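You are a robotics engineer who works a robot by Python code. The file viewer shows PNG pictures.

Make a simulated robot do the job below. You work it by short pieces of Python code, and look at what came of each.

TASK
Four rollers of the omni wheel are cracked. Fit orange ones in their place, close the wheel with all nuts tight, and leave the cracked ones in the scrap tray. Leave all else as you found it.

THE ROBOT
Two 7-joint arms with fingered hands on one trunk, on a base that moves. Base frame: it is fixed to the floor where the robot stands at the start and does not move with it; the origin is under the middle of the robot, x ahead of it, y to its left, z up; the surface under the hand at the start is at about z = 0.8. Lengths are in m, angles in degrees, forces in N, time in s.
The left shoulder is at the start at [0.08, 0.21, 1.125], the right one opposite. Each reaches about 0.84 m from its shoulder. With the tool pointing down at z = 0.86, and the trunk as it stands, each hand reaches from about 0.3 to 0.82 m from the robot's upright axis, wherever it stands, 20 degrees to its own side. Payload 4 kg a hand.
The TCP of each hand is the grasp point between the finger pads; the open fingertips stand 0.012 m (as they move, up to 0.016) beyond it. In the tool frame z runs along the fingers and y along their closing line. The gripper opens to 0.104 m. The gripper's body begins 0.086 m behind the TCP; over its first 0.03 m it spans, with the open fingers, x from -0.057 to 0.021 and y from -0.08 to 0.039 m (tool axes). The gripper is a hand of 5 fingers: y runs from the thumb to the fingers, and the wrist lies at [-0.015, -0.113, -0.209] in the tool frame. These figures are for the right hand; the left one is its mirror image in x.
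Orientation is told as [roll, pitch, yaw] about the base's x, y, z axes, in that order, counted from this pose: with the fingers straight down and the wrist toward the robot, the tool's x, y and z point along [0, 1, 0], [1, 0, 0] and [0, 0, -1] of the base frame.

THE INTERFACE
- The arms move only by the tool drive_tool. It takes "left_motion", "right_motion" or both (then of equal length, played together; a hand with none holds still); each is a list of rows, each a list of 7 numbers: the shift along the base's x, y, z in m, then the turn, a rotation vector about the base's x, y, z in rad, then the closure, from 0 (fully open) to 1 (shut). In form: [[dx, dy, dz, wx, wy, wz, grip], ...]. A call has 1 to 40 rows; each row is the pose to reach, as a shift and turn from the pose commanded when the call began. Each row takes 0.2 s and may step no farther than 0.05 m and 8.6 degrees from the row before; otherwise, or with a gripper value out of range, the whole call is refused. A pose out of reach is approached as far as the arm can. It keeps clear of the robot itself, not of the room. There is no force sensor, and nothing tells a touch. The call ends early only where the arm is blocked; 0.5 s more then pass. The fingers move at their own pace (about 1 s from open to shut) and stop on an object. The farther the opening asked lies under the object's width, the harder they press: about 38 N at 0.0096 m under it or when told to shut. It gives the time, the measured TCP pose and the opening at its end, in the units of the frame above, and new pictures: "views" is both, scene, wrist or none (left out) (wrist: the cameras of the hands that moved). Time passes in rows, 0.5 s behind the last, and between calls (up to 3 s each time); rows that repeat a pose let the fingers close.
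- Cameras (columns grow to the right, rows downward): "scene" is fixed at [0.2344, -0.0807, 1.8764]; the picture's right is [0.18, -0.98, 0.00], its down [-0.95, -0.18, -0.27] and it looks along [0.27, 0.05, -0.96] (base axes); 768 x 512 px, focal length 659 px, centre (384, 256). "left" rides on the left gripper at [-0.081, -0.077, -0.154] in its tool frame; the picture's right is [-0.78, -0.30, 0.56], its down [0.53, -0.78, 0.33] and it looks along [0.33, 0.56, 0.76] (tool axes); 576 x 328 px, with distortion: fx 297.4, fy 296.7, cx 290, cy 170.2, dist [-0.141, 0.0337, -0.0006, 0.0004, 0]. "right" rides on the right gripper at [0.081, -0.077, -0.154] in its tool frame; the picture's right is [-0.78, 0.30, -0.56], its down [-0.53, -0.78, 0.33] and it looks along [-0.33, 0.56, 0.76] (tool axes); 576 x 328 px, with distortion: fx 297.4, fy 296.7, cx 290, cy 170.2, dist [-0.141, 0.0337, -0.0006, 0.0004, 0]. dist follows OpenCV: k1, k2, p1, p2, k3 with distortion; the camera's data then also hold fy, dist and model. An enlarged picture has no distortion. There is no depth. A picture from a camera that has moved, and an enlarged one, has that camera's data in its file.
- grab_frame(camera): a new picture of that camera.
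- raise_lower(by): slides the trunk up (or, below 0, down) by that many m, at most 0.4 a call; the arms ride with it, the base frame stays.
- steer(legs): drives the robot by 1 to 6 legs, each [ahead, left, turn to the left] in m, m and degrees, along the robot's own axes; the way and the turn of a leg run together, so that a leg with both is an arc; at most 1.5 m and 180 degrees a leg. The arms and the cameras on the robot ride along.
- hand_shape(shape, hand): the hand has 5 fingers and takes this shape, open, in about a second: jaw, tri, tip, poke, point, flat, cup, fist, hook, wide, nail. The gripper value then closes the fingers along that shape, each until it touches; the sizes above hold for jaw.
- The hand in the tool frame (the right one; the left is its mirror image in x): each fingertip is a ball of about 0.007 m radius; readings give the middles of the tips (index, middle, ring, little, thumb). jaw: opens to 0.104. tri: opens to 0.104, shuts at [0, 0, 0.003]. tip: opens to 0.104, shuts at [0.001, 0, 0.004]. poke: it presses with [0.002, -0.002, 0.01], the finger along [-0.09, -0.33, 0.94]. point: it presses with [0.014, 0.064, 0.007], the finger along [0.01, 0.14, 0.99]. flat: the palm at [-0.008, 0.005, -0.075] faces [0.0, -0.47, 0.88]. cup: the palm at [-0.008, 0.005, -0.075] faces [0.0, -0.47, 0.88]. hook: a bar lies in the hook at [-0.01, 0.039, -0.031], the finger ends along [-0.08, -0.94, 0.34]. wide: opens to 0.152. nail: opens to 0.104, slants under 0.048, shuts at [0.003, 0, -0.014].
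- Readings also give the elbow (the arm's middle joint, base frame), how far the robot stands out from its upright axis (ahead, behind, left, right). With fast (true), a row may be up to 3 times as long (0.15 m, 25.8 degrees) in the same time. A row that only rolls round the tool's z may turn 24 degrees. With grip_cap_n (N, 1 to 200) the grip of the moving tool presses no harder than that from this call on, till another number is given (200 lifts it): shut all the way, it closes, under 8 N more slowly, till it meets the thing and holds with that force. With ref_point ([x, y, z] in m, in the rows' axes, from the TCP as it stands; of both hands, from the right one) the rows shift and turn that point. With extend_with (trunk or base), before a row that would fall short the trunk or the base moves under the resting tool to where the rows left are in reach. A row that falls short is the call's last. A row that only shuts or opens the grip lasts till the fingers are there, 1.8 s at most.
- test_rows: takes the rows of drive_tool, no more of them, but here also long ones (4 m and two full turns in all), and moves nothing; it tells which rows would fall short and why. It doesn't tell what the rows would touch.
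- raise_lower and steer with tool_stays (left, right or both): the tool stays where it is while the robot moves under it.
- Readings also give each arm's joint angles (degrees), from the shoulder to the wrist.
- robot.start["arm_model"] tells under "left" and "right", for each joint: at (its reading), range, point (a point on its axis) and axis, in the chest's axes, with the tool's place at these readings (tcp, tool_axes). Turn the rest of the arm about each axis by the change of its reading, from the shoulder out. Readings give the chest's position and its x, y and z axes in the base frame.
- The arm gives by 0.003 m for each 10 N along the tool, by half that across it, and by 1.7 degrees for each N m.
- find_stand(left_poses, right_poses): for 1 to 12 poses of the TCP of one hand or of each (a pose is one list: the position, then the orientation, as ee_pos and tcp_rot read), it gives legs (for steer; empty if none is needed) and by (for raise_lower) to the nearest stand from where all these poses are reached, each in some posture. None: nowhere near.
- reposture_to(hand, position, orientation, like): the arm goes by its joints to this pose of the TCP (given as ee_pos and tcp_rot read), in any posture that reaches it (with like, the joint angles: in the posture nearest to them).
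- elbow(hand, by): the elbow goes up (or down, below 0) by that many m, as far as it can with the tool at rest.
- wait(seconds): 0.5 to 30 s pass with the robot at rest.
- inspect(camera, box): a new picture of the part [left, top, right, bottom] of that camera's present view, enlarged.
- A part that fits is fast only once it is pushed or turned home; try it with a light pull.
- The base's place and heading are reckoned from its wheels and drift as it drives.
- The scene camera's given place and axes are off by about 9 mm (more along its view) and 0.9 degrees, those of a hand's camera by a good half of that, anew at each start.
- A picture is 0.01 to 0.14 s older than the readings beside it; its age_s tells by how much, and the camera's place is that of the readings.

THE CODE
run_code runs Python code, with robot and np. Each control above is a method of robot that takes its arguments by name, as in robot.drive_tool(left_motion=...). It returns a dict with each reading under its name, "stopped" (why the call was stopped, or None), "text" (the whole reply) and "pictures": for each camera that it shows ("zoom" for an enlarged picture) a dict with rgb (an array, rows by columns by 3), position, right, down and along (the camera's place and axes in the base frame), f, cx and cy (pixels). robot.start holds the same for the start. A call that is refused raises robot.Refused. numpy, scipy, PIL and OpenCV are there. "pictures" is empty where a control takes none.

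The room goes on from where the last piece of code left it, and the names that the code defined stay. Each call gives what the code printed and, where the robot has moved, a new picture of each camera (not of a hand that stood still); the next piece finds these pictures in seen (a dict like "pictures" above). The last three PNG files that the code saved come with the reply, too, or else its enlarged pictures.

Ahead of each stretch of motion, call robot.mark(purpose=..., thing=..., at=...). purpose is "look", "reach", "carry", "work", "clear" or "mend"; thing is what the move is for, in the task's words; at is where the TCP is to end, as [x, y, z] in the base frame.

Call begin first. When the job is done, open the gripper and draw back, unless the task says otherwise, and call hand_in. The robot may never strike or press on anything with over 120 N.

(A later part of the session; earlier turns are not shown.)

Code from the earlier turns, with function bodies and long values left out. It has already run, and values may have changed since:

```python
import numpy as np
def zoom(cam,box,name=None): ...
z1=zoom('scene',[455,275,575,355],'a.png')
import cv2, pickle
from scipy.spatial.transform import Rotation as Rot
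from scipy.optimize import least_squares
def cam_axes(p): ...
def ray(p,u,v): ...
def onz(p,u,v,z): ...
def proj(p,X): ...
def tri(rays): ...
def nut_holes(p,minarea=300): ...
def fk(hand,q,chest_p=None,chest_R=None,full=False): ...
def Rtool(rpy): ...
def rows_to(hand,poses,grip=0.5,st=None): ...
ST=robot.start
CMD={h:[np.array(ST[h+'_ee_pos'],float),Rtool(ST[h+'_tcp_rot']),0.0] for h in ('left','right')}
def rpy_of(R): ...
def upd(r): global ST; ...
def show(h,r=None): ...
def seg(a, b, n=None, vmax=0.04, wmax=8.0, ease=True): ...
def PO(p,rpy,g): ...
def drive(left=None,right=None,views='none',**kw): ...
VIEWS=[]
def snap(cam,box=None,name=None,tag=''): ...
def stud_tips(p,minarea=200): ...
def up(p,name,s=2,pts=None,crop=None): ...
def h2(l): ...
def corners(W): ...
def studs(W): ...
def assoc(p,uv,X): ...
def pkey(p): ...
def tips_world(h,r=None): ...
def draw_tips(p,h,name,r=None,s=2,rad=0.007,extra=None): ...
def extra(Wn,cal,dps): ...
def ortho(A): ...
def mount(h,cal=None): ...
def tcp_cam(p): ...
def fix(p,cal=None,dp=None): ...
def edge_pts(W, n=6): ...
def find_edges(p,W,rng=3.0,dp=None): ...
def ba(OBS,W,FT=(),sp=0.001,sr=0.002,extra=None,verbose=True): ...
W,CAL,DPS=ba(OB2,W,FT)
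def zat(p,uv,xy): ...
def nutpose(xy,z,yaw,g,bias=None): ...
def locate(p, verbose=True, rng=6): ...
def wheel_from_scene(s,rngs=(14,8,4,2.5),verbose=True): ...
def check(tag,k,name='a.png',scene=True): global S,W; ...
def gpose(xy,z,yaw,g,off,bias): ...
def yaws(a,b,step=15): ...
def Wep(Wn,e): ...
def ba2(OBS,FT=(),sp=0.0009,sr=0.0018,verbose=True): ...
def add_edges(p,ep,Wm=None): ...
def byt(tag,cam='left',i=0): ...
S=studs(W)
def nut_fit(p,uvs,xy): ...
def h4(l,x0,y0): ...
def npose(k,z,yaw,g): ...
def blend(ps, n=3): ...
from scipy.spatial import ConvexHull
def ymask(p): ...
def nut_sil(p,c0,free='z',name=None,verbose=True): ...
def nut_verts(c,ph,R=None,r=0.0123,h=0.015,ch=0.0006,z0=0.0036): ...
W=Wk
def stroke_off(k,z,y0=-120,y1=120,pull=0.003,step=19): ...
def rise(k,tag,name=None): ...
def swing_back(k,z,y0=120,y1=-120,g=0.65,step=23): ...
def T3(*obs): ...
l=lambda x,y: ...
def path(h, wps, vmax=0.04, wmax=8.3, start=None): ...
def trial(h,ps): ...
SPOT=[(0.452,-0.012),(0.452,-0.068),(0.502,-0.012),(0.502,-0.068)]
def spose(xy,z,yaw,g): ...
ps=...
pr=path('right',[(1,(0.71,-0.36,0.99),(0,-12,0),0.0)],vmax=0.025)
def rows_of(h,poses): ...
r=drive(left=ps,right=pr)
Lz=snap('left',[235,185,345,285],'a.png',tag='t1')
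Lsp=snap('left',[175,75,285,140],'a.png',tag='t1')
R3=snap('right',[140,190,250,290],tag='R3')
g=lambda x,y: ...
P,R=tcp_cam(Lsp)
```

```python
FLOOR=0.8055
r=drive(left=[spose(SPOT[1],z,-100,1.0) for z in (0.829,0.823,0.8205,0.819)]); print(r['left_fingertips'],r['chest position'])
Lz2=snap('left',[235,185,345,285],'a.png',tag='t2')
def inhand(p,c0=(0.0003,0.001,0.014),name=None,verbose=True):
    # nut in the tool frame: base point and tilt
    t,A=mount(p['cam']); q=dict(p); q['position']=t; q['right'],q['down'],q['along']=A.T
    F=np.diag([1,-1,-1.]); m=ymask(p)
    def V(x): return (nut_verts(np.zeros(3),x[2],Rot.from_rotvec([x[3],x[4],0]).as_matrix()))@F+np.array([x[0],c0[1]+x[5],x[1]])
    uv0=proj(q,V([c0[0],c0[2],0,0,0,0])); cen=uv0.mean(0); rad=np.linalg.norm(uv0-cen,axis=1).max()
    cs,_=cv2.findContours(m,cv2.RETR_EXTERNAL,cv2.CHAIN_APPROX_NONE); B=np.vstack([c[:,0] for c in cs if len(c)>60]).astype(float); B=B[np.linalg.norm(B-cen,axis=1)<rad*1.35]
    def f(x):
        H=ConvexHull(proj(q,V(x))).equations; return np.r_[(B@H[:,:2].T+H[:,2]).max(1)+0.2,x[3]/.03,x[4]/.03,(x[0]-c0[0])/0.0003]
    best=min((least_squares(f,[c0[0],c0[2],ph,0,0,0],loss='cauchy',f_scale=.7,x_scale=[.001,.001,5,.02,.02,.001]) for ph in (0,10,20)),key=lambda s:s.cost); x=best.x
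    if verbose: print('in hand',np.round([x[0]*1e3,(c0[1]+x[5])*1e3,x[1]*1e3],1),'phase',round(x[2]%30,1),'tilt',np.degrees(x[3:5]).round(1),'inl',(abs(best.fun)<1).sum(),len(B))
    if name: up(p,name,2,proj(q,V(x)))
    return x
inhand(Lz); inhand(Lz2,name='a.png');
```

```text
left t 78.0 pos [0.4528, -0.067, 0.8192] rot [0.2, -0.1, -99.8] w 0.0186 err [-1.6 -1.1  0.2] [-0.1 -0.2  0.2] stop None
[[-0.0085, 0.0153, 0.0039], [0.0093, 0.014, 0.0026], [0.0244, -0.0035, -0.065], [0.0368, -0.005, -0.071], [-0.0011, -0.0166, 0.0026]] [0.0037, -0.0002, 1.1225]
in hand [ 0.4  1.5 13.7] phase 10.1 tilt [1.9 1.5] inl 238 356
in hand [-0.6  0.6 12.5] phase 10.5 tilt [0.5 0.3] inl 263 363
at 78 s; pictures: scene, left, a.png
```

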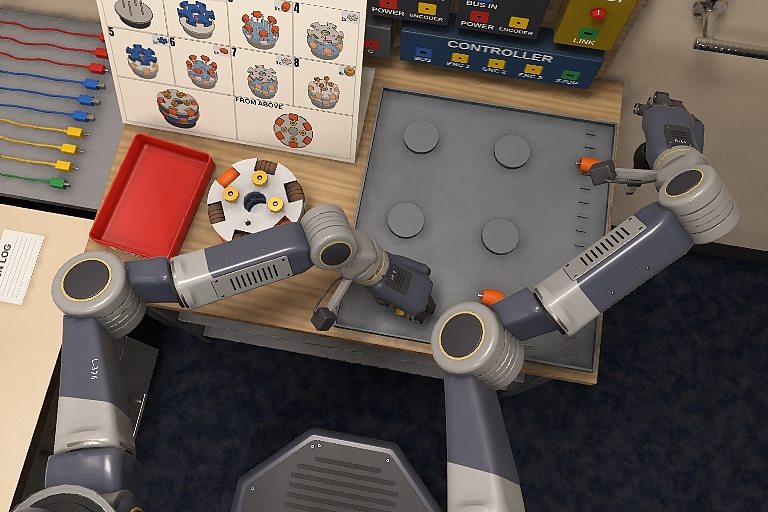

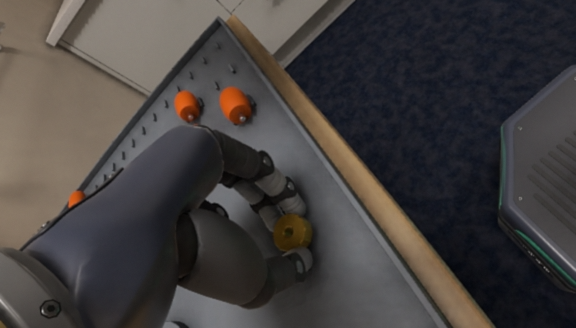

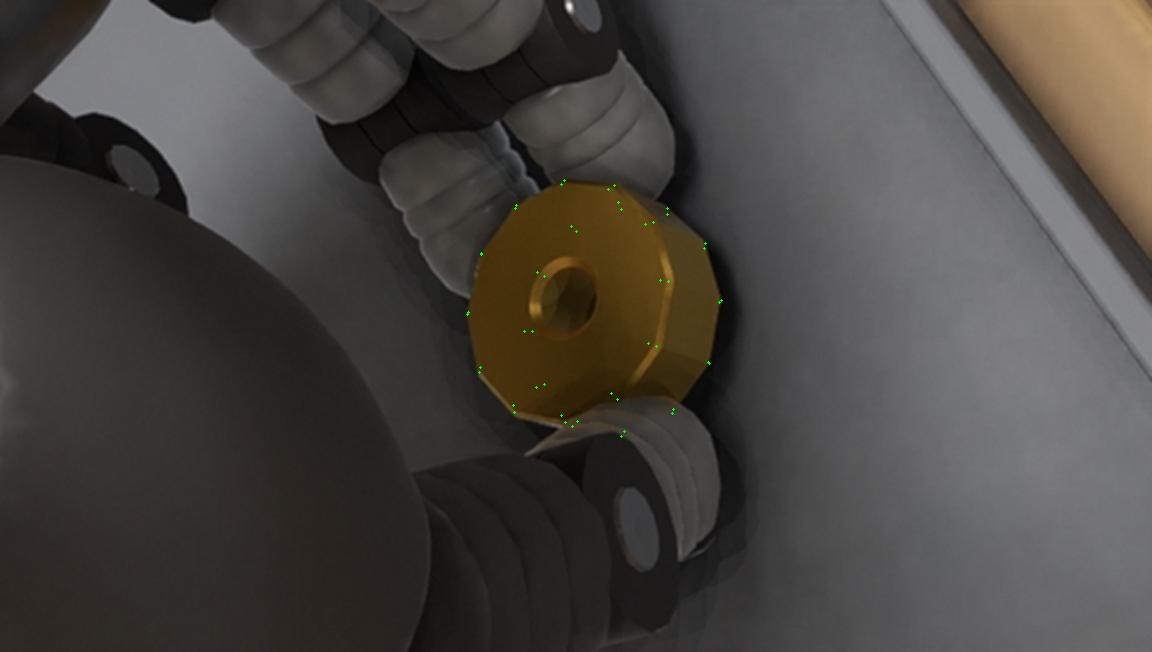

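```python
Y0,Y1=-135,122
robot.mark(purpose='clear',thing='near nut, set down in the parts tray',at=[0.453,-0.067,0.85])
c=CMD['left']
ps=[[c[0],c[1],0.66],[c[0]+[0,0,0.008],c[1],0.62],[c[0]+[0,0,0.03],c[1],0.60]]
tg=npose(3,0.9075,Y0,0.64)
p2=path('left',[(0.3,(0.475,-0.03,0.915),(0,0,-108),0.6),(0.62,(0.545,0.12,0.95),(0,0,-128),0.6),(0.8,tg[0]+[0,0,0.028],(0,0,Y0),0.63),(1,tg[0],(0,0,Y0),0.64)],start=ps[-1])
print(trial('left',ps+p2+[npose(3,0.9075,y,1) for y in np.linspace(Y0,Y1,12)]))
r=drive(left=ps)
robot.mark(purpose='reach',thing='right nut of the omni wheel',at=[float(S[3,0]),float(S[3,1]),0.908])
r=drive(left=p2); print(r['left_joint angles'])
p1=check('n3a',3)
sN1=snap('scene',[365,275,455,335],'b.png',tag='spot1')
```

```text
33 every row is in reach
True
left t 79.9 pos [0.4529, -0.0673, 0.85] rot [0.2, -0.1, -99.8] w 0.0409 err [-1.5 -1.4  1. ] [-0.1 -0.2  0.2] stop None
left t 83.9 pos [0.5623, 0.1522, 0.9091] rot [0.1, -0.2, -134.6] w 0.0381 err [-0.6 -0.2  1.6] [-0.2  0.1  0.4] stop None
[16.0, 86.7, -78.0, 30.1, 111.4, -110.7, -114.2]
wheel n 73 med 0.08 0.5626 0.1866 -3.58
locate n 54 rms 0.09 dp [-0.5 -0.6 -0.1  0.5  0.6 -3.5] cam [-0.7 -0.5 -0.2  0.4  1.1 -1.3] true tcp [0.5618 0.1516 0.909 ] true-cmd [-1.1 -0.8  1.5]
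stud in tool [-0.5  1.8 -0.5]
at 84 s; pictures: scene, left, a.png, b.png
```

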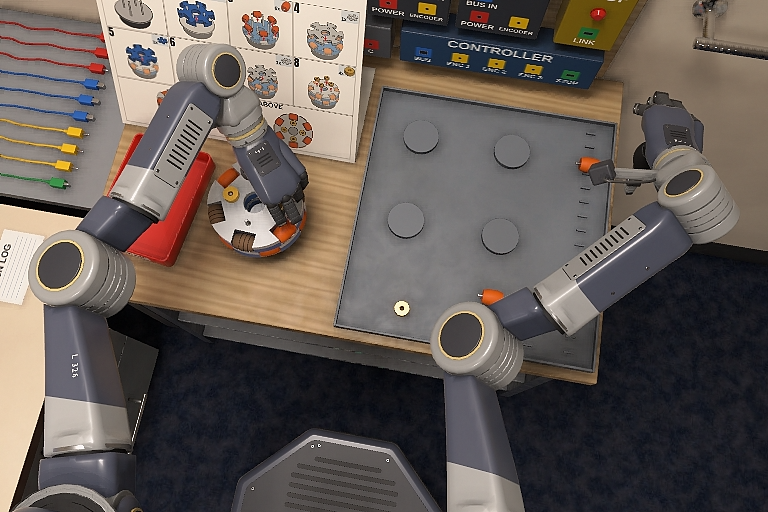

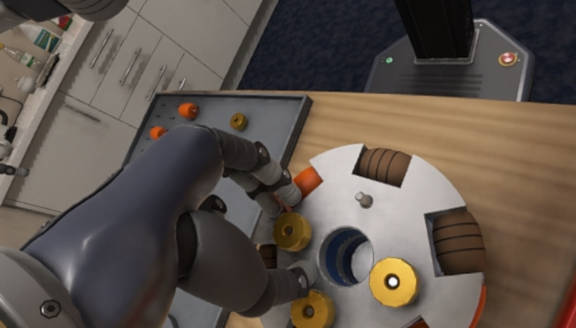

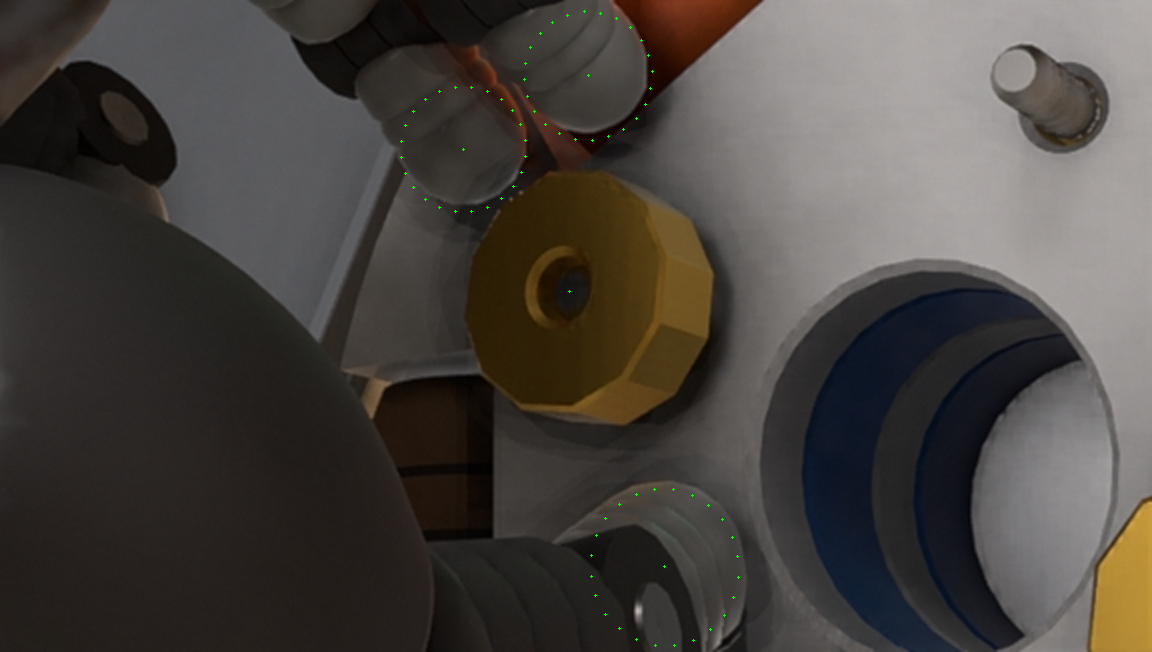

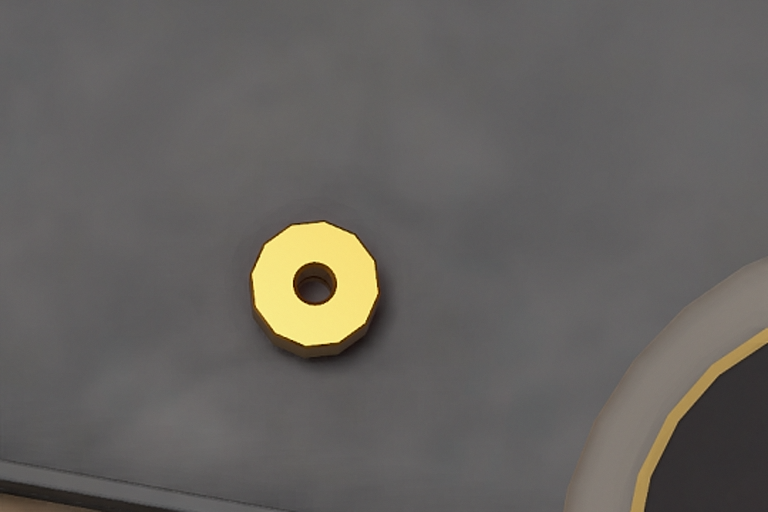

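```python
c0,ph0=nut_sil(p1,[S[3,0],S[3,1],W['z']])
robot.mark(purpose='work',thing='right nut (unscrew)',at=[float(S[3,0]),float(S[3,1]),0.909])
c=CMD['left']
r=drive(left=[[c[0],c[1],1.0]]+[npose(3,0.9075,y,1.0) for y in yaws(Y0,Y0+45,12)]); print(r['left_fingertips'])
p1=check('n3b',3); c1,ph1=nut_sil(p1,[S[3,0],S[3,1],W['z']])
```

```text
nut [0.5602 0.1507 0.8965] rise -0.12 phase 3.5 inl 212 363
left t 86.1 pos [0.5623, 0.152, 0.9087] rot [0.0, 0.0, -89.8] w 0.0176 err [-0.2 -0.9  1.2] [0.  0.  0.2] stop None
[[-0.0088, 0.016, 0.0041], [0.0085, 0.0142, 0.0038], [0.0253, -0.0064, -0.0648], [0.0363, -0.0065, -0.0691], [0.0019, -0.0167, 0.0025]]
wheel n 75 med 0.09 0.5627 0.1865 -3.36
locate n 45 rms 0.05 dp [-0.9 -0.7 -0.1  0.4  1.  -3.1] cam [ 0.2  0.2 -0.4  0.4  1.8  2.5] true tcp [0.5614 0.1513 0.9086] true-cmd [-1.1 -1.5  1.1]
stud in tool [-1.2  0.7 -0.8]
nut [0.5602 0.1507 0.8964] rise -0.19 phase 25.1 inl 230 375
at 86 s; pictures: scene, left, a.png
```

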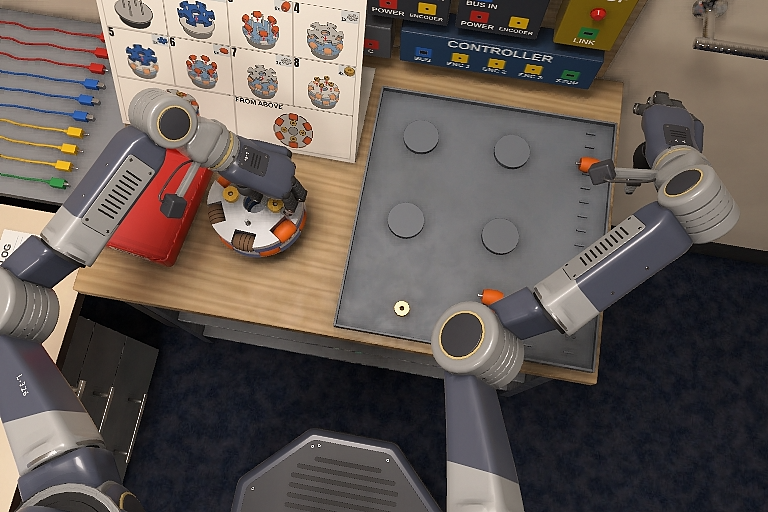

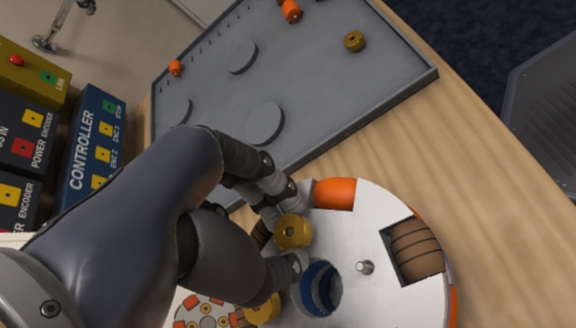

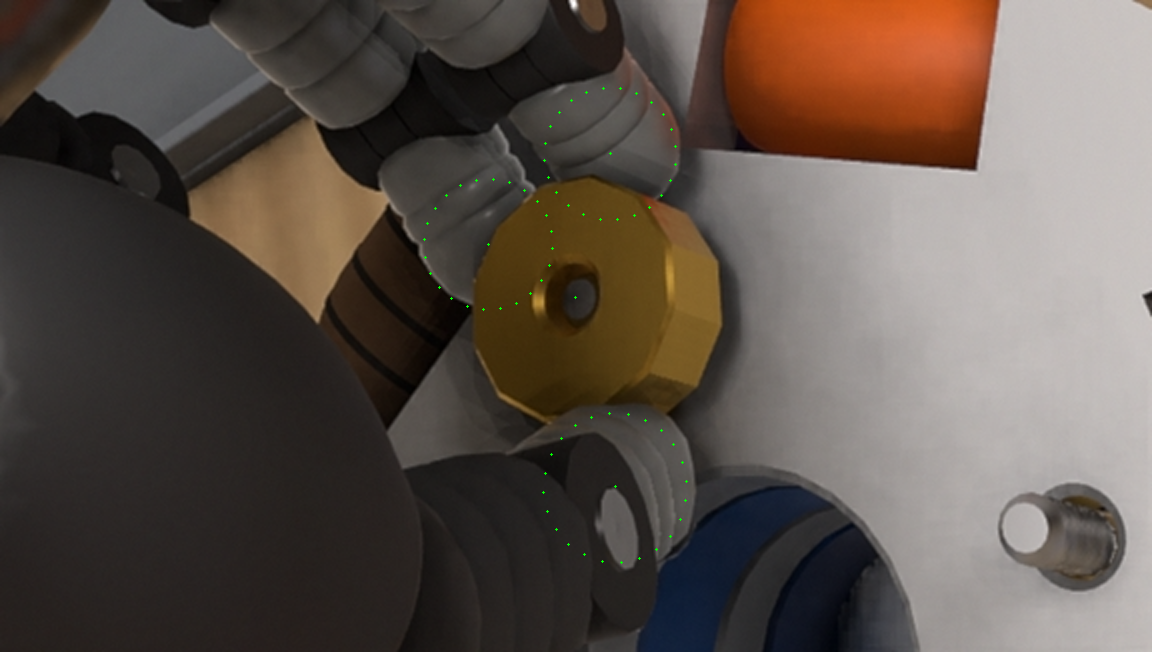

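```python
def back_rows(k,z,y0,y1,g=0.65,step=23,c=None):
    c=c or CMD['left']; d=c[0]-npose(k,z,y0,g)[0]; ys=yaws(y0,y1,step); n=max(1,min(len(ys),int(np.ceil(np.linalg.norm(d)/0.0006))))
    ps=[[c[0],c[1],g]]
    for i,y in enumerate(ys):
        q=npose(k,z,y,g); q[0]=q[0]+d*max(0,1-(i+1)/n); ps.append(q)
    return ps
def turn_rows(k,z,y0,y1,pull=0.0,step=19,c=None,close=True):
    c=c or CMD['left']; ys=yaws(y0,y1,step); n=len(ys)
    return ([[c[0],c[1],1.0]] if close else [])+[npose(k,z+(y-y0)/360*0.001+pull*max(0,(i+1-(n-5))/5),y,1.0) for i,y in enumerate(ys)]
def cycle_off(k,z,pull=0.0):
    b=back_rows(k,z,Y1,Y0); return drive(left=b+turn_rows(k,z,Y0,Y1,pull,c=b[-1]))
r=drive(left=turn_rows(3,0.9076,Y0+45,Y1,close=False)); print(r['left_joint angles']); rise(3,'n3_1')
for i in range(1,3):
    r=cycle_off(3,0.9072+0.0007*i); rise(3,'n3_%d'%(i+1),'a.png')
    if r['stopped']: break
s=snap('scene',[195,150,323,262],tag='x'); wheel_from_scene(s,(5,3,2));
```

```text
left t 89.2 pos [0.5594, 0.1463, 0.909] rot [0.4, -0.2, 122.0] w 0.0108 err [-2.7 -5.1  0.8] [-0.   0.4  0. ] stop None
[0.3, 99.9, -116.9, 40.0, 102.4, -115.4, 154.8]
stud in tool [-3.   1.  -0.4] nut [0.5602 0.1507 0.8979] rise 1.33 phase 15.5 inl 155 441
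left t 98.1 pos [0.5611, 0.15, 0.9114] rot [-0.4, -0.2, 121.7] w 0.0186 err [-1.  -1.4  2.8] [ 0.4 -0.2 -0.3] stop None
stud in tool [-0.3  1.4  0.4] nut [0.5602 0.1507 0.899 ] rise 2.36 phase 17.5 inl 209 415
left t 107.1 pos [0.56, 0.148, 0.9111] rot [0.2, -0.2, 121.9] w 0.0161 err [-2.1 -3.4  1.8] [ 0.1  0.3 -0.1] stop None
stud in tool [-2.6  0.8  1. ] nut [0.5602 0.1507 0.8996] rise 2.95 phase 1.6 inl 220 417
wheel n 34 med 0.23 0.563 0.1866 -3.49
at 107 s; pictures: scene, left, a.png
```

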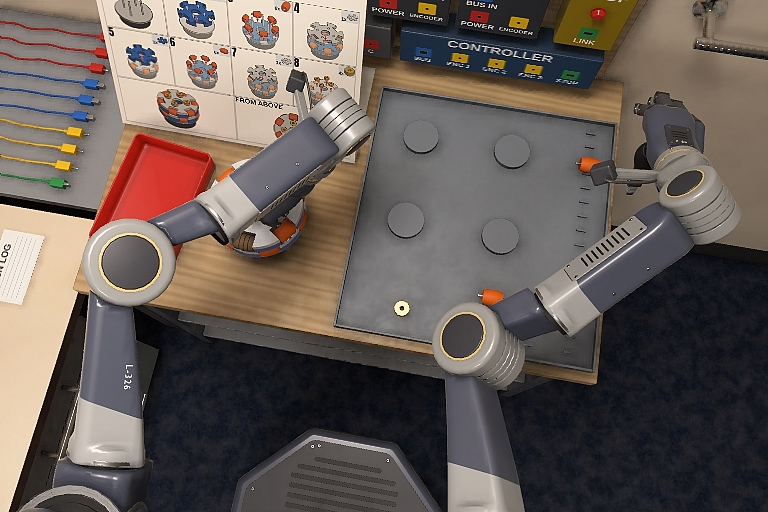

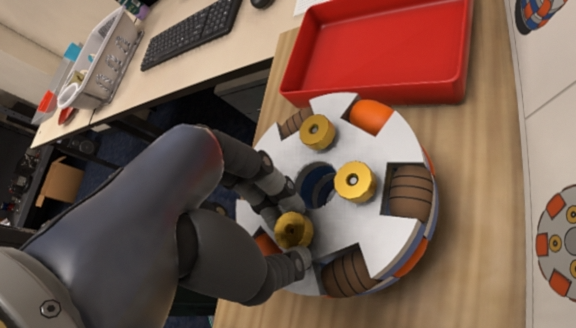

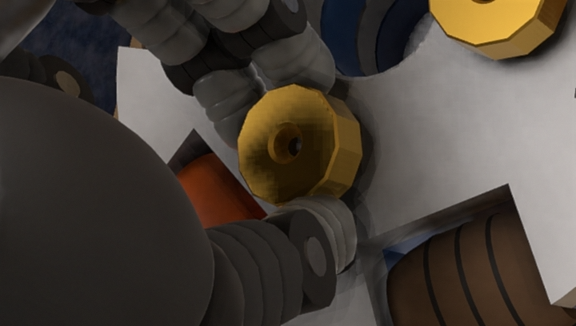

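```python
OFF=(0.0010,0.0007)
def cycle_off(k,z,pull=0.0):
    b=back_rows(k,z,Y1,Y0); return drive(left=b+turn_rows(k,z,Y0,Y1,pull,step=17.5,c=b[-1]))
for i in range(3,6):
    r=cycle_off(3,0.9070+0.0007*i,pull=0.0035 if i==5 else 0.0); rise(3,'n3_%d'%(i+1),'a.png')
    if r['stopped'] or r['left_grip_width']<0.010: break
s=snap('scene',[195,150,323,262],tag='x'); wheel_from_scene(s,(5,3,2));
```

```text
left t 115.8 pos [0.5621, 0.1511, 0.9113] rot [-0.2, 0.0, 122.3] w 0.0158 err [-1.2 -1.   1.5] [ 0.1 -0.2  0.3] stop None
stud in tool [ 0.6 -0.3  1.2] nut [0.5602 0.1507 0.9005] rise 3.84 phase 15.1 inl 223 465
left t 124.9 pos [0.5604, 0.1514, 0.9121] rot [-0.3, -0.2, 122.1] w 0.0167 err [-2.9 -0.7  1.6] [ 0.3 -0.1  0.1] stop None
stud in tool [0.7 0.3 2.2] nut [0.5602 0.1507 0.9011] rise 4.47 phase 20.3 inl 200 453
left t 133.6 pos [0.5612, 0.1508, 0.9154] rot [0.2, -0.2, 121.9] w 0.0174 err [-2.1 -1.3  0.7] [ 0.1  0.3 -0.1] stop None
stud in tool [0.7 0.4 4.9] nut [0.5602 0.1507 0.9029] rise 6.24 phase 8.9 inl 186 362
wheel n 33 med 0.16 0.563 0.1866 -3.53
at 134 s; pictures: scene, left, a.png
```

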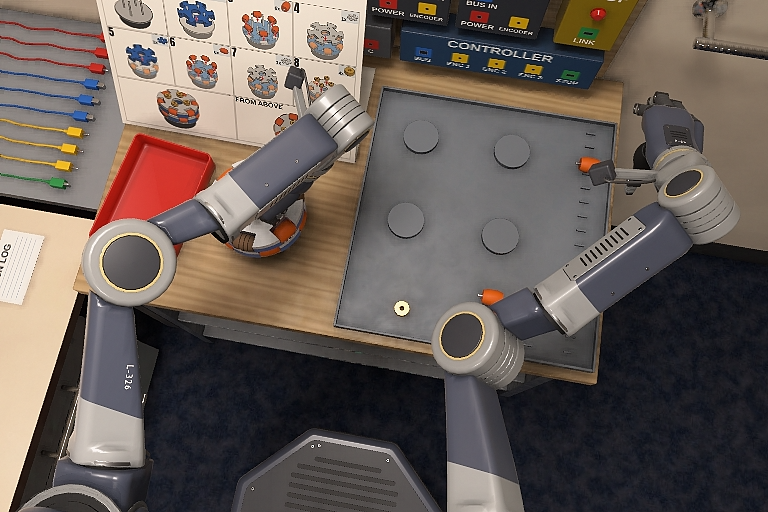

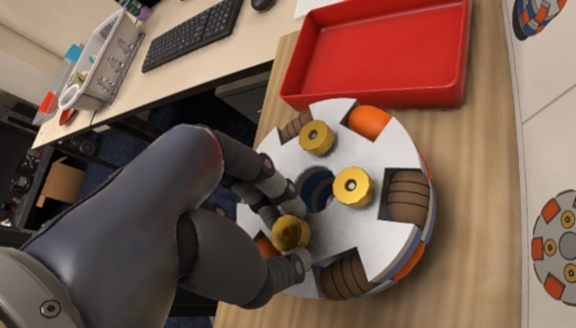

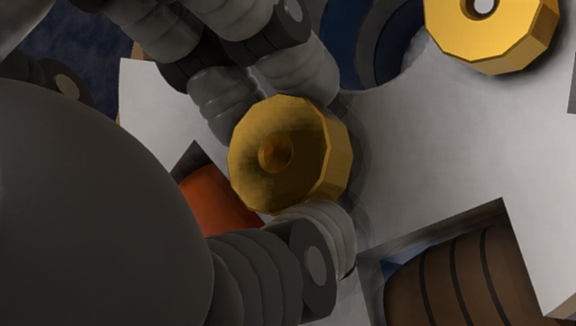

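```python
SPOT=[(0.452,-0.012),(0.452,-0.068),(0.502,-0.012),(0.502,-0.066)]
def nut_to_tray(k,spot,tag):
    robot.mark(purpose='carry',thing='nut to the parts tray',at=[spot[0],spot[1],0.819])
    z=CMD['left'][0][2]
    r=drive(left=[npose(k,z+d,Y1,1.0) for d in (0.003,0.009,0.016)])
    p1=snap('left',[235,185,345,285],'a.png',tag=tag); x=inhand(p1)
    ez=ST['left_ee_pos'][2]-CMD['left'][0][2]
    if abs(x[1]-0.014)>0.003 or ez<-0.003 or ST['left_grip_width']<0.012: print('check!'); return False
    tg=spose(spot,FLOOR+0.014+0.016,-100,1.0); c=CMD['left'][0]; m=np.array([spot[0],spot[1],0]); c2=c*[1,1,0]
    at=lambda f,z:c2+(m-c2)*f+[0,0,z]
    ps=path('left',[(0.15,at(0.03,0.952),(0,0,88),1),(0.55,at(0.4,0.955),(0,0,-5),1),(0.85,at(0.93,0.90),(0,0,-75),1),(1,tg[0],(0,0,-100),1)])
    zt=FLOOR+0.0135
    ps+=[spose(spot,zt+d,-100,1.0) for d in (0.008,0.003,0.001,0.0)]
    if not trial('left',ps): return False
    r=drive(left=ps); p1=snap('left',[235,185,345,285],'b.png',tag=tag); inhand(p1)
    return not r['stopped']
def tray_to_nut(k,tag,zg=0.9072):
    c=CMD['left']; robot.mark(purpose='clear',thing='nut, set down in the parts tray',at=[float(v) for v in c[0]+[0,0,0.03]])
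    ps=[[c[0],c[1],0.66],[c[0]+[0,0,0.008],c[1],0.63],[c[0]+[0,0,0.03],c[1],0.62]]
    tg=npose(k,zg,Y0,0.64); c2=c[0]*[1,1,0]; m=tg[0]*[1,1,0]; at=lambda f,z:c2+(m-c2)*f+[0,0,z]
    p2=path('left',[(0.28,at(0.17,0.915),(0,0,-108),0.62),(0.62,at(0.85,0.952),(0,0,Y0+7),0.62),(0.8,tg[0]+[0,0,0.028],(0,0,Y0),0.63),(1,tg[0],(0,0,Y0),0.64)],start=ps[-1])
    if not trial('left',ps+p2+[npose(k,zg,y,1) for y in np.linspace(Y0,Y1,12)]): return None
    r=drive(left=ps)
    robot.mark(purpose='reach',thing='next nut of the omni wheel',at=[float(S[k,0]),float(S[k,1]),0.908])
    r=drive(left=p2); print(r['left_joint angles'])
    return check(tag,k,'c.png')
ok=nut_to_tray(3,SPOT[3],'n3up')
if ok: p1=tray_to_nut(0,'n0a')
```

```text
left t 134.7 pos [0.5619, 0.1494, 0.9316] rot [0.0, -0.2, 122.1] w 0.0189 err [-1.4 -2.7  0.9] [0.2 0.1 0.1] stop None
in hand [ 2.1  0.8 12.9] phase 9.0 tilt [ 1.3 -4. ] inl 214 397
35 every row is in reach
left t 142.1 pos [0.5004, -0.0666, 0.8193] rot [0.1, 0.0, -99.9] w 0.019 err [-2.6 -3.   0.3] [-0.  -0.1  0.1] stop None
in hand [ 1.5  0.4 12.7] phase 7.6 tilt [1.4 0.8] inl 234 360
33 left hand would fall short: row 16, 17, 18, 19, 20, 21, 22, 23, 26 (row 16: joint 5, 6 at its end (1 is at the shoulder); short by 0.017 m and 3.0 degrees; another posture of the arm reaches the last pose; with extend_with the robot looks for a place from which the rows are in reach)
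at 142 s; pictures: scene, left, a.png, b.png
```

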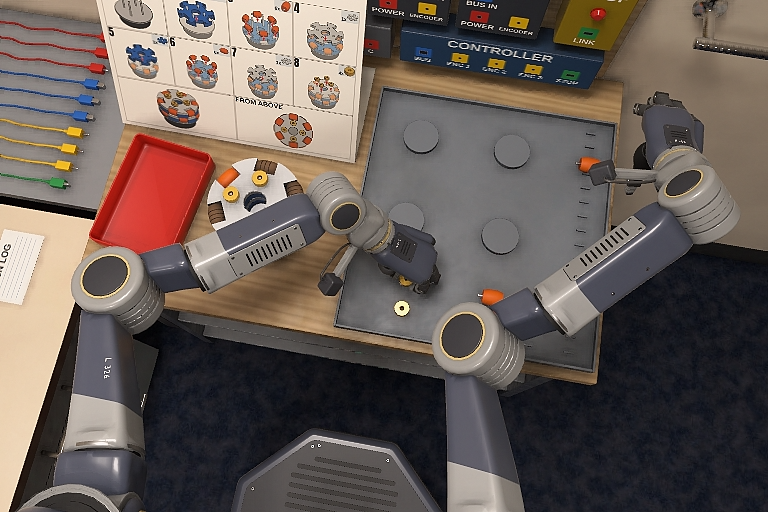

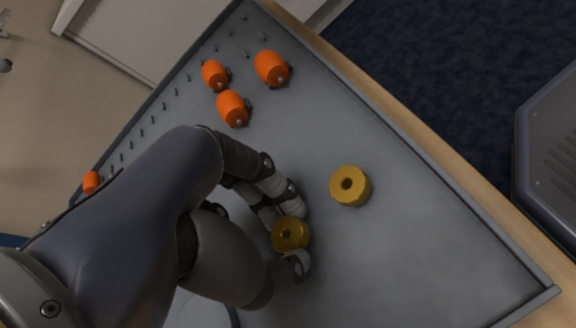

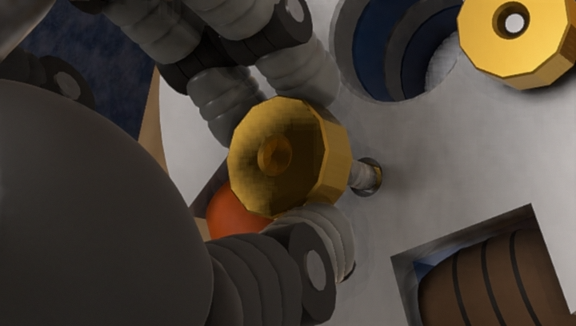

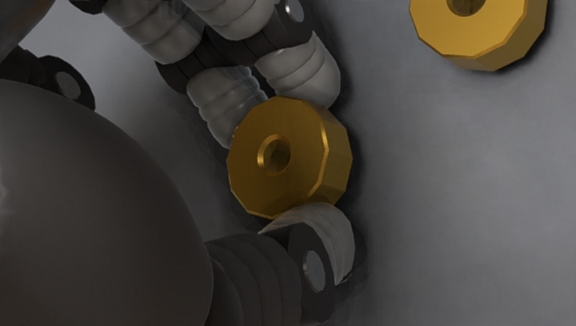

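```python
def plan_to_nut(k,y0,y1,zg=0.9072):
    c=CMD['left']
    ps=[[c[0],c[1],0.66],[c[0]+[0,0,0.008],c[1],0.63],[c[0]+[0,0,0.03],c[1],0.62]]
    tg=npose(k,zg,y0,0.64); c2=c[0]*[1,1,0]; m=tg[0]*[1,1,0]; at=lambda f,z:c2+(m-c2)*f+[0,0,z]; yc=rpy_of(c[1])[2]
    p2=path('left',[(0.28,at(0.17,0.915),(0,0,yc+(y0-yc)*.15),0.62),(0.62,at(0.85,0.948),(0,0,yc+(y0-yc)*.6),0.62),(0.8,tg[0]+[0,0,0.028],(0,0,yc+(y0-yc)*.95),0.63),(1,tg[0],(0,0,y0),0.64)],start=ps[-1])
    return ps,p2,[npose(k,zg,y,1) for y in np.linspace(y0,y1,10)[1:]]+[npose(k,zg,y,1) for y in np.linspace(y1,y0,9)[1:]]
for y0,y1 in ((-105,105),(-110,110),(-115,115),(-120,120),(-125,122)):
    a,b,c_=plan_to_nut(0,y0,y1); print(y0,y1,end=' '); trial('left',a+b+c_)
pn=snap('left',[300,150,400,225],tag='t3'); P,R=tcp_cam(pn); DPS[pkey(pn)]=np.r_[P-pn['tcp'],Rot.from_matrix(R@pn['Rt'].T).as_rotvec()]/2
print(nut_holes(sN1)); up(pn,'a.png',2)
```

```text
-105 105 38 every row is in reach
-110 110 38 every row is in reach
-115 115 38 every row is in reach
-120 120 38 every row is in reach
-125 122 38 every row is in reach
[(((264.66650390625, 315.9896240234375), (2.659994602203369, 16.894245147705078), 142.77354431152344), ((314.5521240234375, 283.19482421875), (120.7846450805664, 124.20277404785156), 101.721923828125)), (((256.86065673828125, 303.0284423828125), (3.419816017150879, 12.436727523803711), 172.03988647460938), ((314.5521240234375, 283.19482421875), (120.7846450805664, 124.20277404785156), 101.721923828125)), (((314.2836608886719, 283.67852783203125), (44.04750442504883, 46.69428634643555), 90.76251220703125), ((314.5521240234375, 283.19482421875), (120.7846450805664, 124.20277404785156), 101.721923828125))]
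at 142 s; pictures: scene, a.png
```

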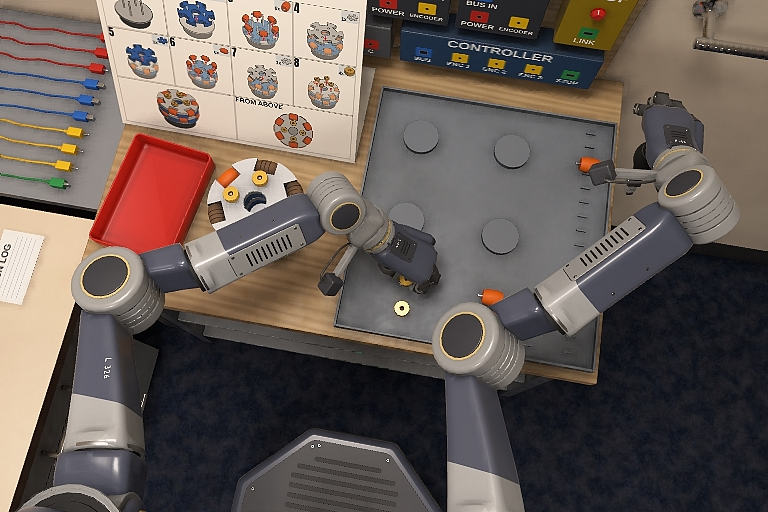

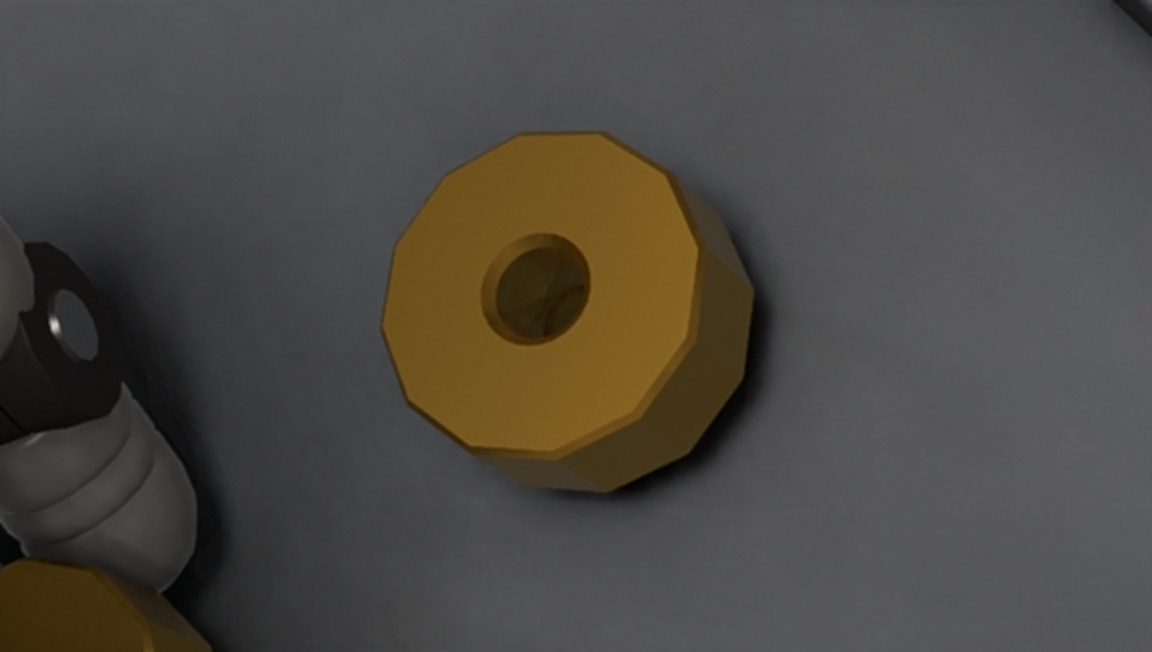

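```python
print('nut1 top',T3((sN1,(314.3,283.7)),(pn,g(536,289))))
Y0,Y1=-112,112
def tray_to_nut(k,tag):
    c=CMD['left']; a,b,c_=plan_to_nut(k,Y0,Y1)
    if not trial('left',a+b+c_): return None
    robot.mark(purpose='clear',thing='nut, set down in the parts tray',at=[float(v) for v in c[0]+[0,0,0.03]])
    r=drive(left=a)
    robot.mark(purpose='reach',thing='next nut of the omni wheel',at=[float(S[k,0]),float(S[k,1]),0.908])
    r=drive(left=b); print(r['left_joint angles'])
    return check(tag,k,'c.png')
p1=tray_to_nut(0,'n0a'); nut_sil(p1,[S[0,0],S[0,1],W['z']])
```

```text
nut1 top (array([ 0.4514, -0.0682,  0.8191]), array([0.0008, 0.0008]))
38 every row is in reach
left t 143.9 pos [0.5014, -0.0663, 0.8491] rot [0.1, 0.1, -99.9] w 0.0389 err [-1.6 -2.7  0.1] [ 0.1 -0.1  0.1] stop None
left t 147.9 pos [0.5998, 0.1869, 0.9091] rot [-0.2, -0.2, -111.9] w 0.0374 err [0.1 0.  1.9] [-0.1  0.3  0.1] stop None
[19.7, 88.0, -76.8, 24.7, 113.5, -103.4, -102.0]
wheel n 107 med 0.13 0.563 0.1866 -3.51
locate n 55 rms 0.08 dp [-1.2 -0.2 -0.4 -1.5 -0.7 -1. ] cam [-1.3  1.   0.3 -2.7  0.4 -0.5] true tcp [0.5986 0.1867 0.9087] true-cmd [-1.1 -0.2  1.5]
stud in tool [ 0.7  2.2 -0.8]
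nut [0.5985 0.1844 0.8968] rise 0.15 phase 29.1 inl 197 378
at 148 s; pictures: scene, left, c.png
```

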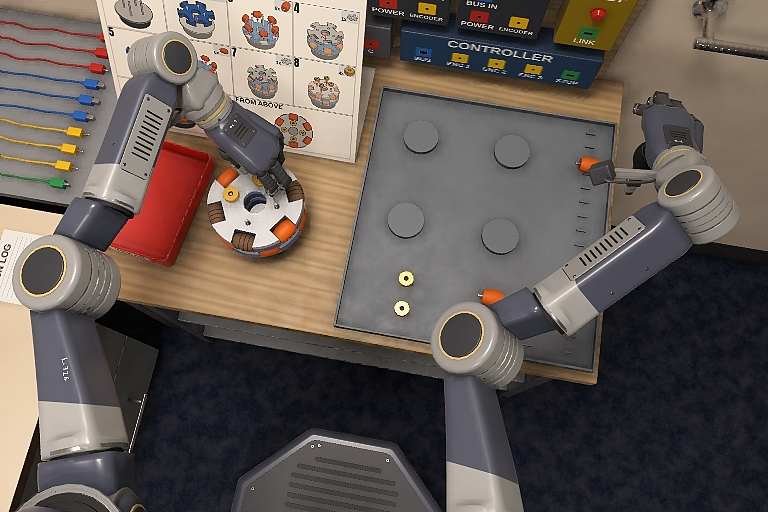

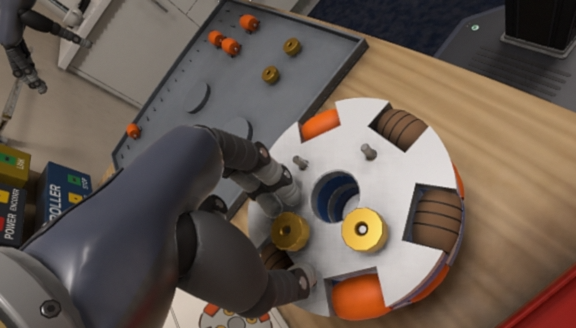

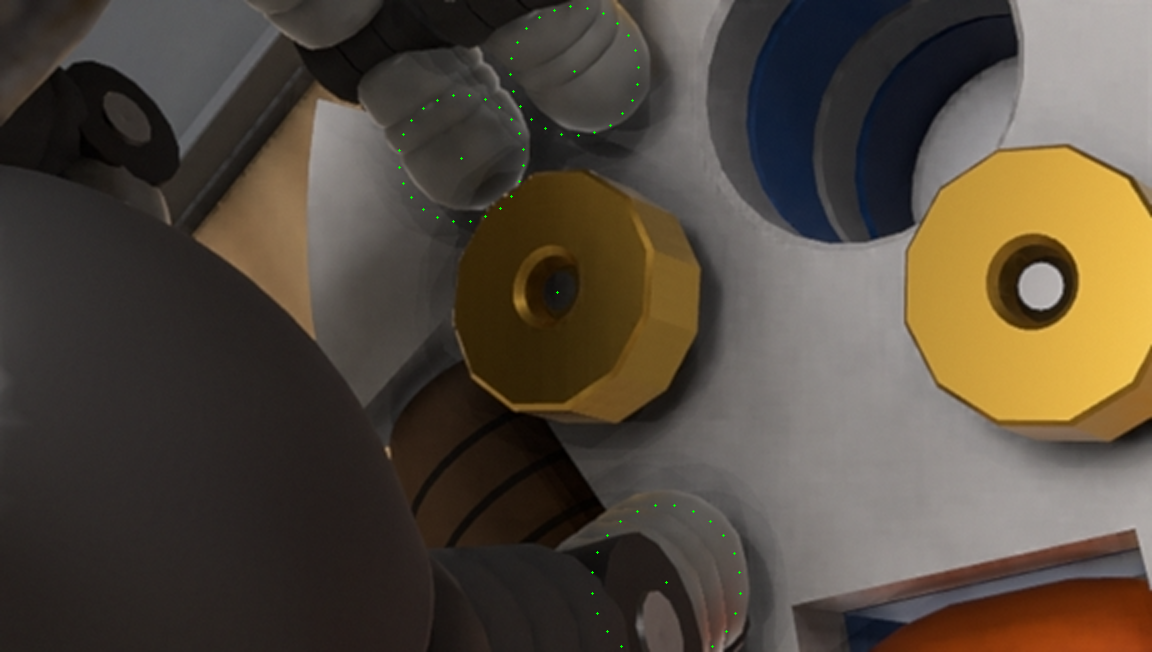

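```python
def rewheel():
    global W,S
    s=snap('scene',[195,150,323,262],tag='w'); W=wheel_from_scene(s,(5,3,2)); S=studs(W); return s
rewheel()
def unscrew(k,n,first=0):
    dz=(Y1-Y0)/360*0.001
    for i in range(first,n):
        if i==0: r=drive(left=turn_rows(k,0.9072,Y0,Y1,step=15))
        else: r=cycle_off(k,0.9070+dz*i,pull=0.0035 if i==n-1 else 0.0)
        c,ph=rise(k,'n%d_%d'%(k,i+1),'a.png')
        if r['stopped'] or r['left_grip_width']<0.010: print('stop'); return False
    return True
robot.mark(purpose='work',thing='far nut (unscrew)',at=[float(S[0,0]),float(S[0,1]),0.909])
ok=unscrew(0,7); s=snap('scene',[195,150,323,262],tag='x'); wheel_from_scene(s,(5,3,2));
```

```text
wheel n 107 med 0.13 0.563 0.1866 -3.51
left t 151.7 pos [0.5985, 0.1846, 0.9085] rot [-0.4, -0.3, 111.9] w 0.0174 err [-3.6 -1.   0.7] [ 0.4 -0.3 -0.1] stop None
stud in tool [ 0.9  0.4 -0.8] nut [0.599  0.1844 0.8978] rise 1.23 phase 19.5 inl 149 425
left t 159.8 pos [0.5999, 0.1849, 0.909] rot [-0.1, -0.1, 112.1] w 0.016 err [-2.2 -0.7  0.8] [ 0.1 -0.1  0.1] stop None
stud in tool [1.2 1.4 0.1] nut [0.599  0.1844 0.8978] rise 1.15 phase 6.8 inl 192 368
left t 166.7 pos [0.6005, 0.1861, 0.9088] rot [-0.6, -0.4, 112.0] w 0.0178 err [-1.6  0.5 -0.1] [ 0.6 -0.4 -0. ] stop None
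stud in tool [1.8 1.3 0. ] nut [0.599  0.1844 0.8984] rise 1.74 phase 2.4 inl 217 387
left t 175.0 pos [0.599, 0.1836, 0.9088] rot [0.3, -0.5, 112.1] w 0.0176 err [-3.1 -2.  -0.7] [0.4 0.5 0.1] stop None
stud in tool [0.8 1.3 0.1] nut [0.599  0.1844 0.8991] rise 2.53 phase 9.8 inl 164 388
left t 183.3 pos [0.599, 0.1849, 0.9106] rot [0.2, -0.2, 111.8] w 0.0178 err [-3.1 -0.7  0.5] [ 0.1  0.3 -0.2] stop None
stud in tool [1.1 0.7 1.5] nut [0.599  0.1844 0.8998] rise 3.2 phase 19.9 inl 148 366
left t 191.4 pos [0.6002, 0.1858, 0.9114] rot [-0.2, -0.3, 112.0] w 0.0167 err [-1.9  0.2  0.7] [ 0.4 -0.1 -0. ] stop None
stud in tool [1.7 1.1 2.1] nut [0.599  0.1844 0.9004] rise 3.77 phase 20.3 inl 161 372
left t 199.6 pos [0.5998, 0.1849, 0.9151] rot [-0.1, -0.4, 112.2] w 0.0159 err [-2.3 -0.7  0.2] [0.4 0.1 0.2] stop None
stud in tool [1.7 1.5 5.7] nut [0.599  0.1844 0.9032] rise 6.59 phase 3.6 inl 117 356
wheel n 49 med 0.12 0.563 0.187 -3.79
at 200 s; pictures: scene, left, a.png
```

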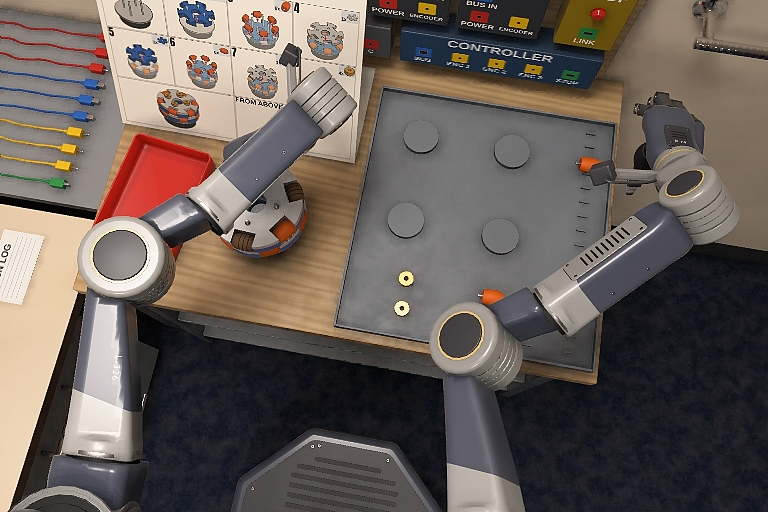

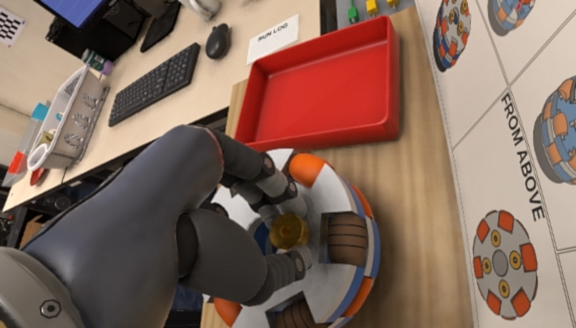

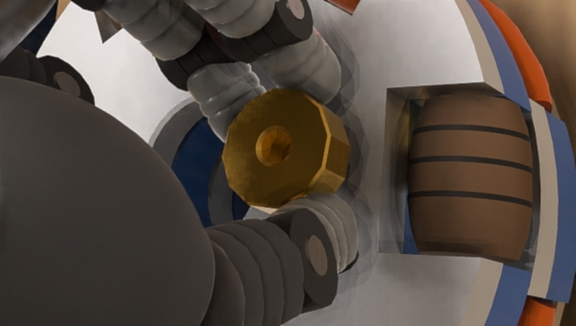

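```python
ok=nut_to_tray(0,SPOT[2],'n0up'); print(ok)
```

```text
left t 200.7 pos [0.6026, 0.1831, 0.9307] rot [0.0, -0.3, 112.2] w 0.0163 err [ 0.5 -2.5 -0.2] [0.3 0.1 0.2] stop None
in hand [ 0.8  1.6 12.7] phase 19.2 tilt [-0.2 -0.7] inl 217 358
35 every row is in reach
left t 208.1 pos [0.501, -0.0112, 0.8199] rot [0.0, 0.1, -100.0] w 0.0171 err [-2.  -1.6  0.9] [ 0.1 -0.  -0. ] stop None
in hand [ 1.3  1.  12. ] phase 12.3 tilt [ 2.1 -1.3] inl 219 357
True
at 208 s; pictures: scene, left, a.png, b.png
```

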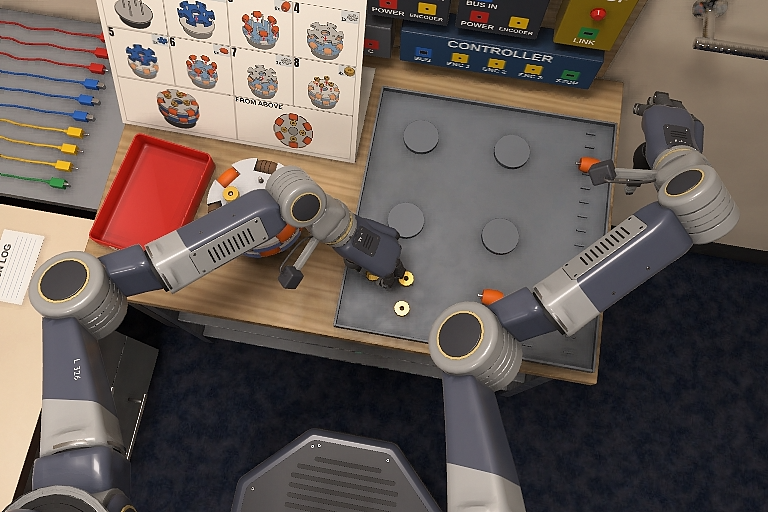

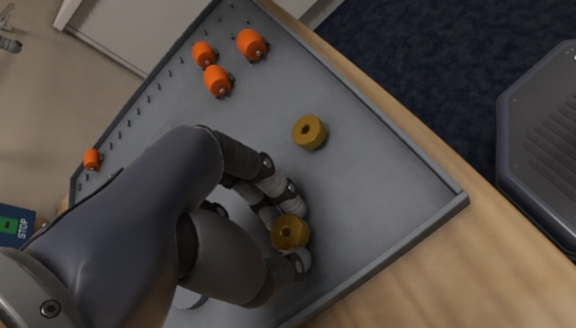

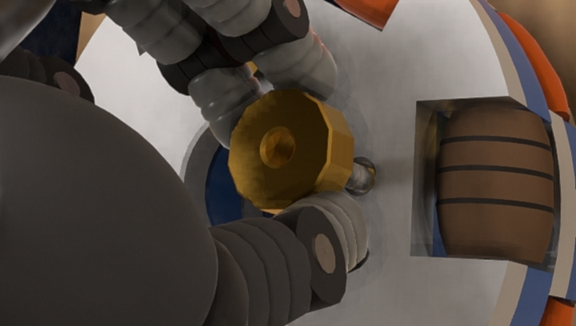

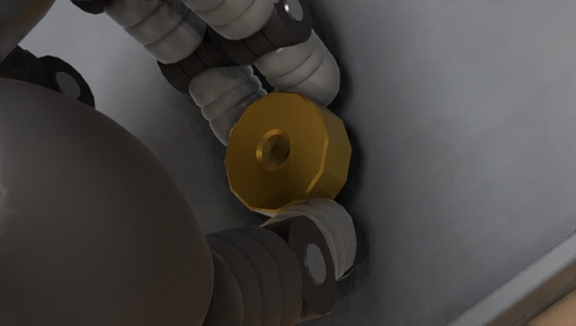

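```python
for y0 in (-135,-130,-125):
    a,b,c_=plan_to_nut(1,y0,122)
    if trial('left',a+b+c_): break
Y0,Y1=y0,122; print(Y0,Y1)
p1=tray_to_nut(1,'n1a'); nut_sil(p1,[S[1,0],S[1,1],W['z']])
```

```text
37 every row is in reach
-135 122
37 every row is in reach
left t 209.9 pos [0.501, -0.0098, 0.8511] rot [0.1, 0.1, -100.0] w 0.0396 err [-2.  -0.2  2.1] [ 0.1 -0.1 -0. ] stop None
left t 213.7 pos [0.5656, 0.2237, 0.9082] rot [0.1, -0.5, -135.2] w 0.0377 err [-1.3 -1.6  1. ] [-0.4  0.3 -0.2] stop None
[19.5, 86.1, -81.6, 22.6, 110.2, -113.7, -126.3]
wheel n 108 med 0.12 0.563 0.187 -3.78
locate n 47 rms 0.09 dp [-0.6 -0.6  0.1  1.7  0.4  5.1] cam [-0.8 -0.3 -0.  -0.5  1.2  1.8] true tcp [0.565  0.2231 0.9083] true-cmd [-1.9 -2.2  1.1]
stud in tool [ 0.5  0.2 -1.1]
nut [0.5652 0.2226 0.8973] rise 0.67 phase 29.0 inl 152 363
at 214 s; pictures: scene, left, c.png
```

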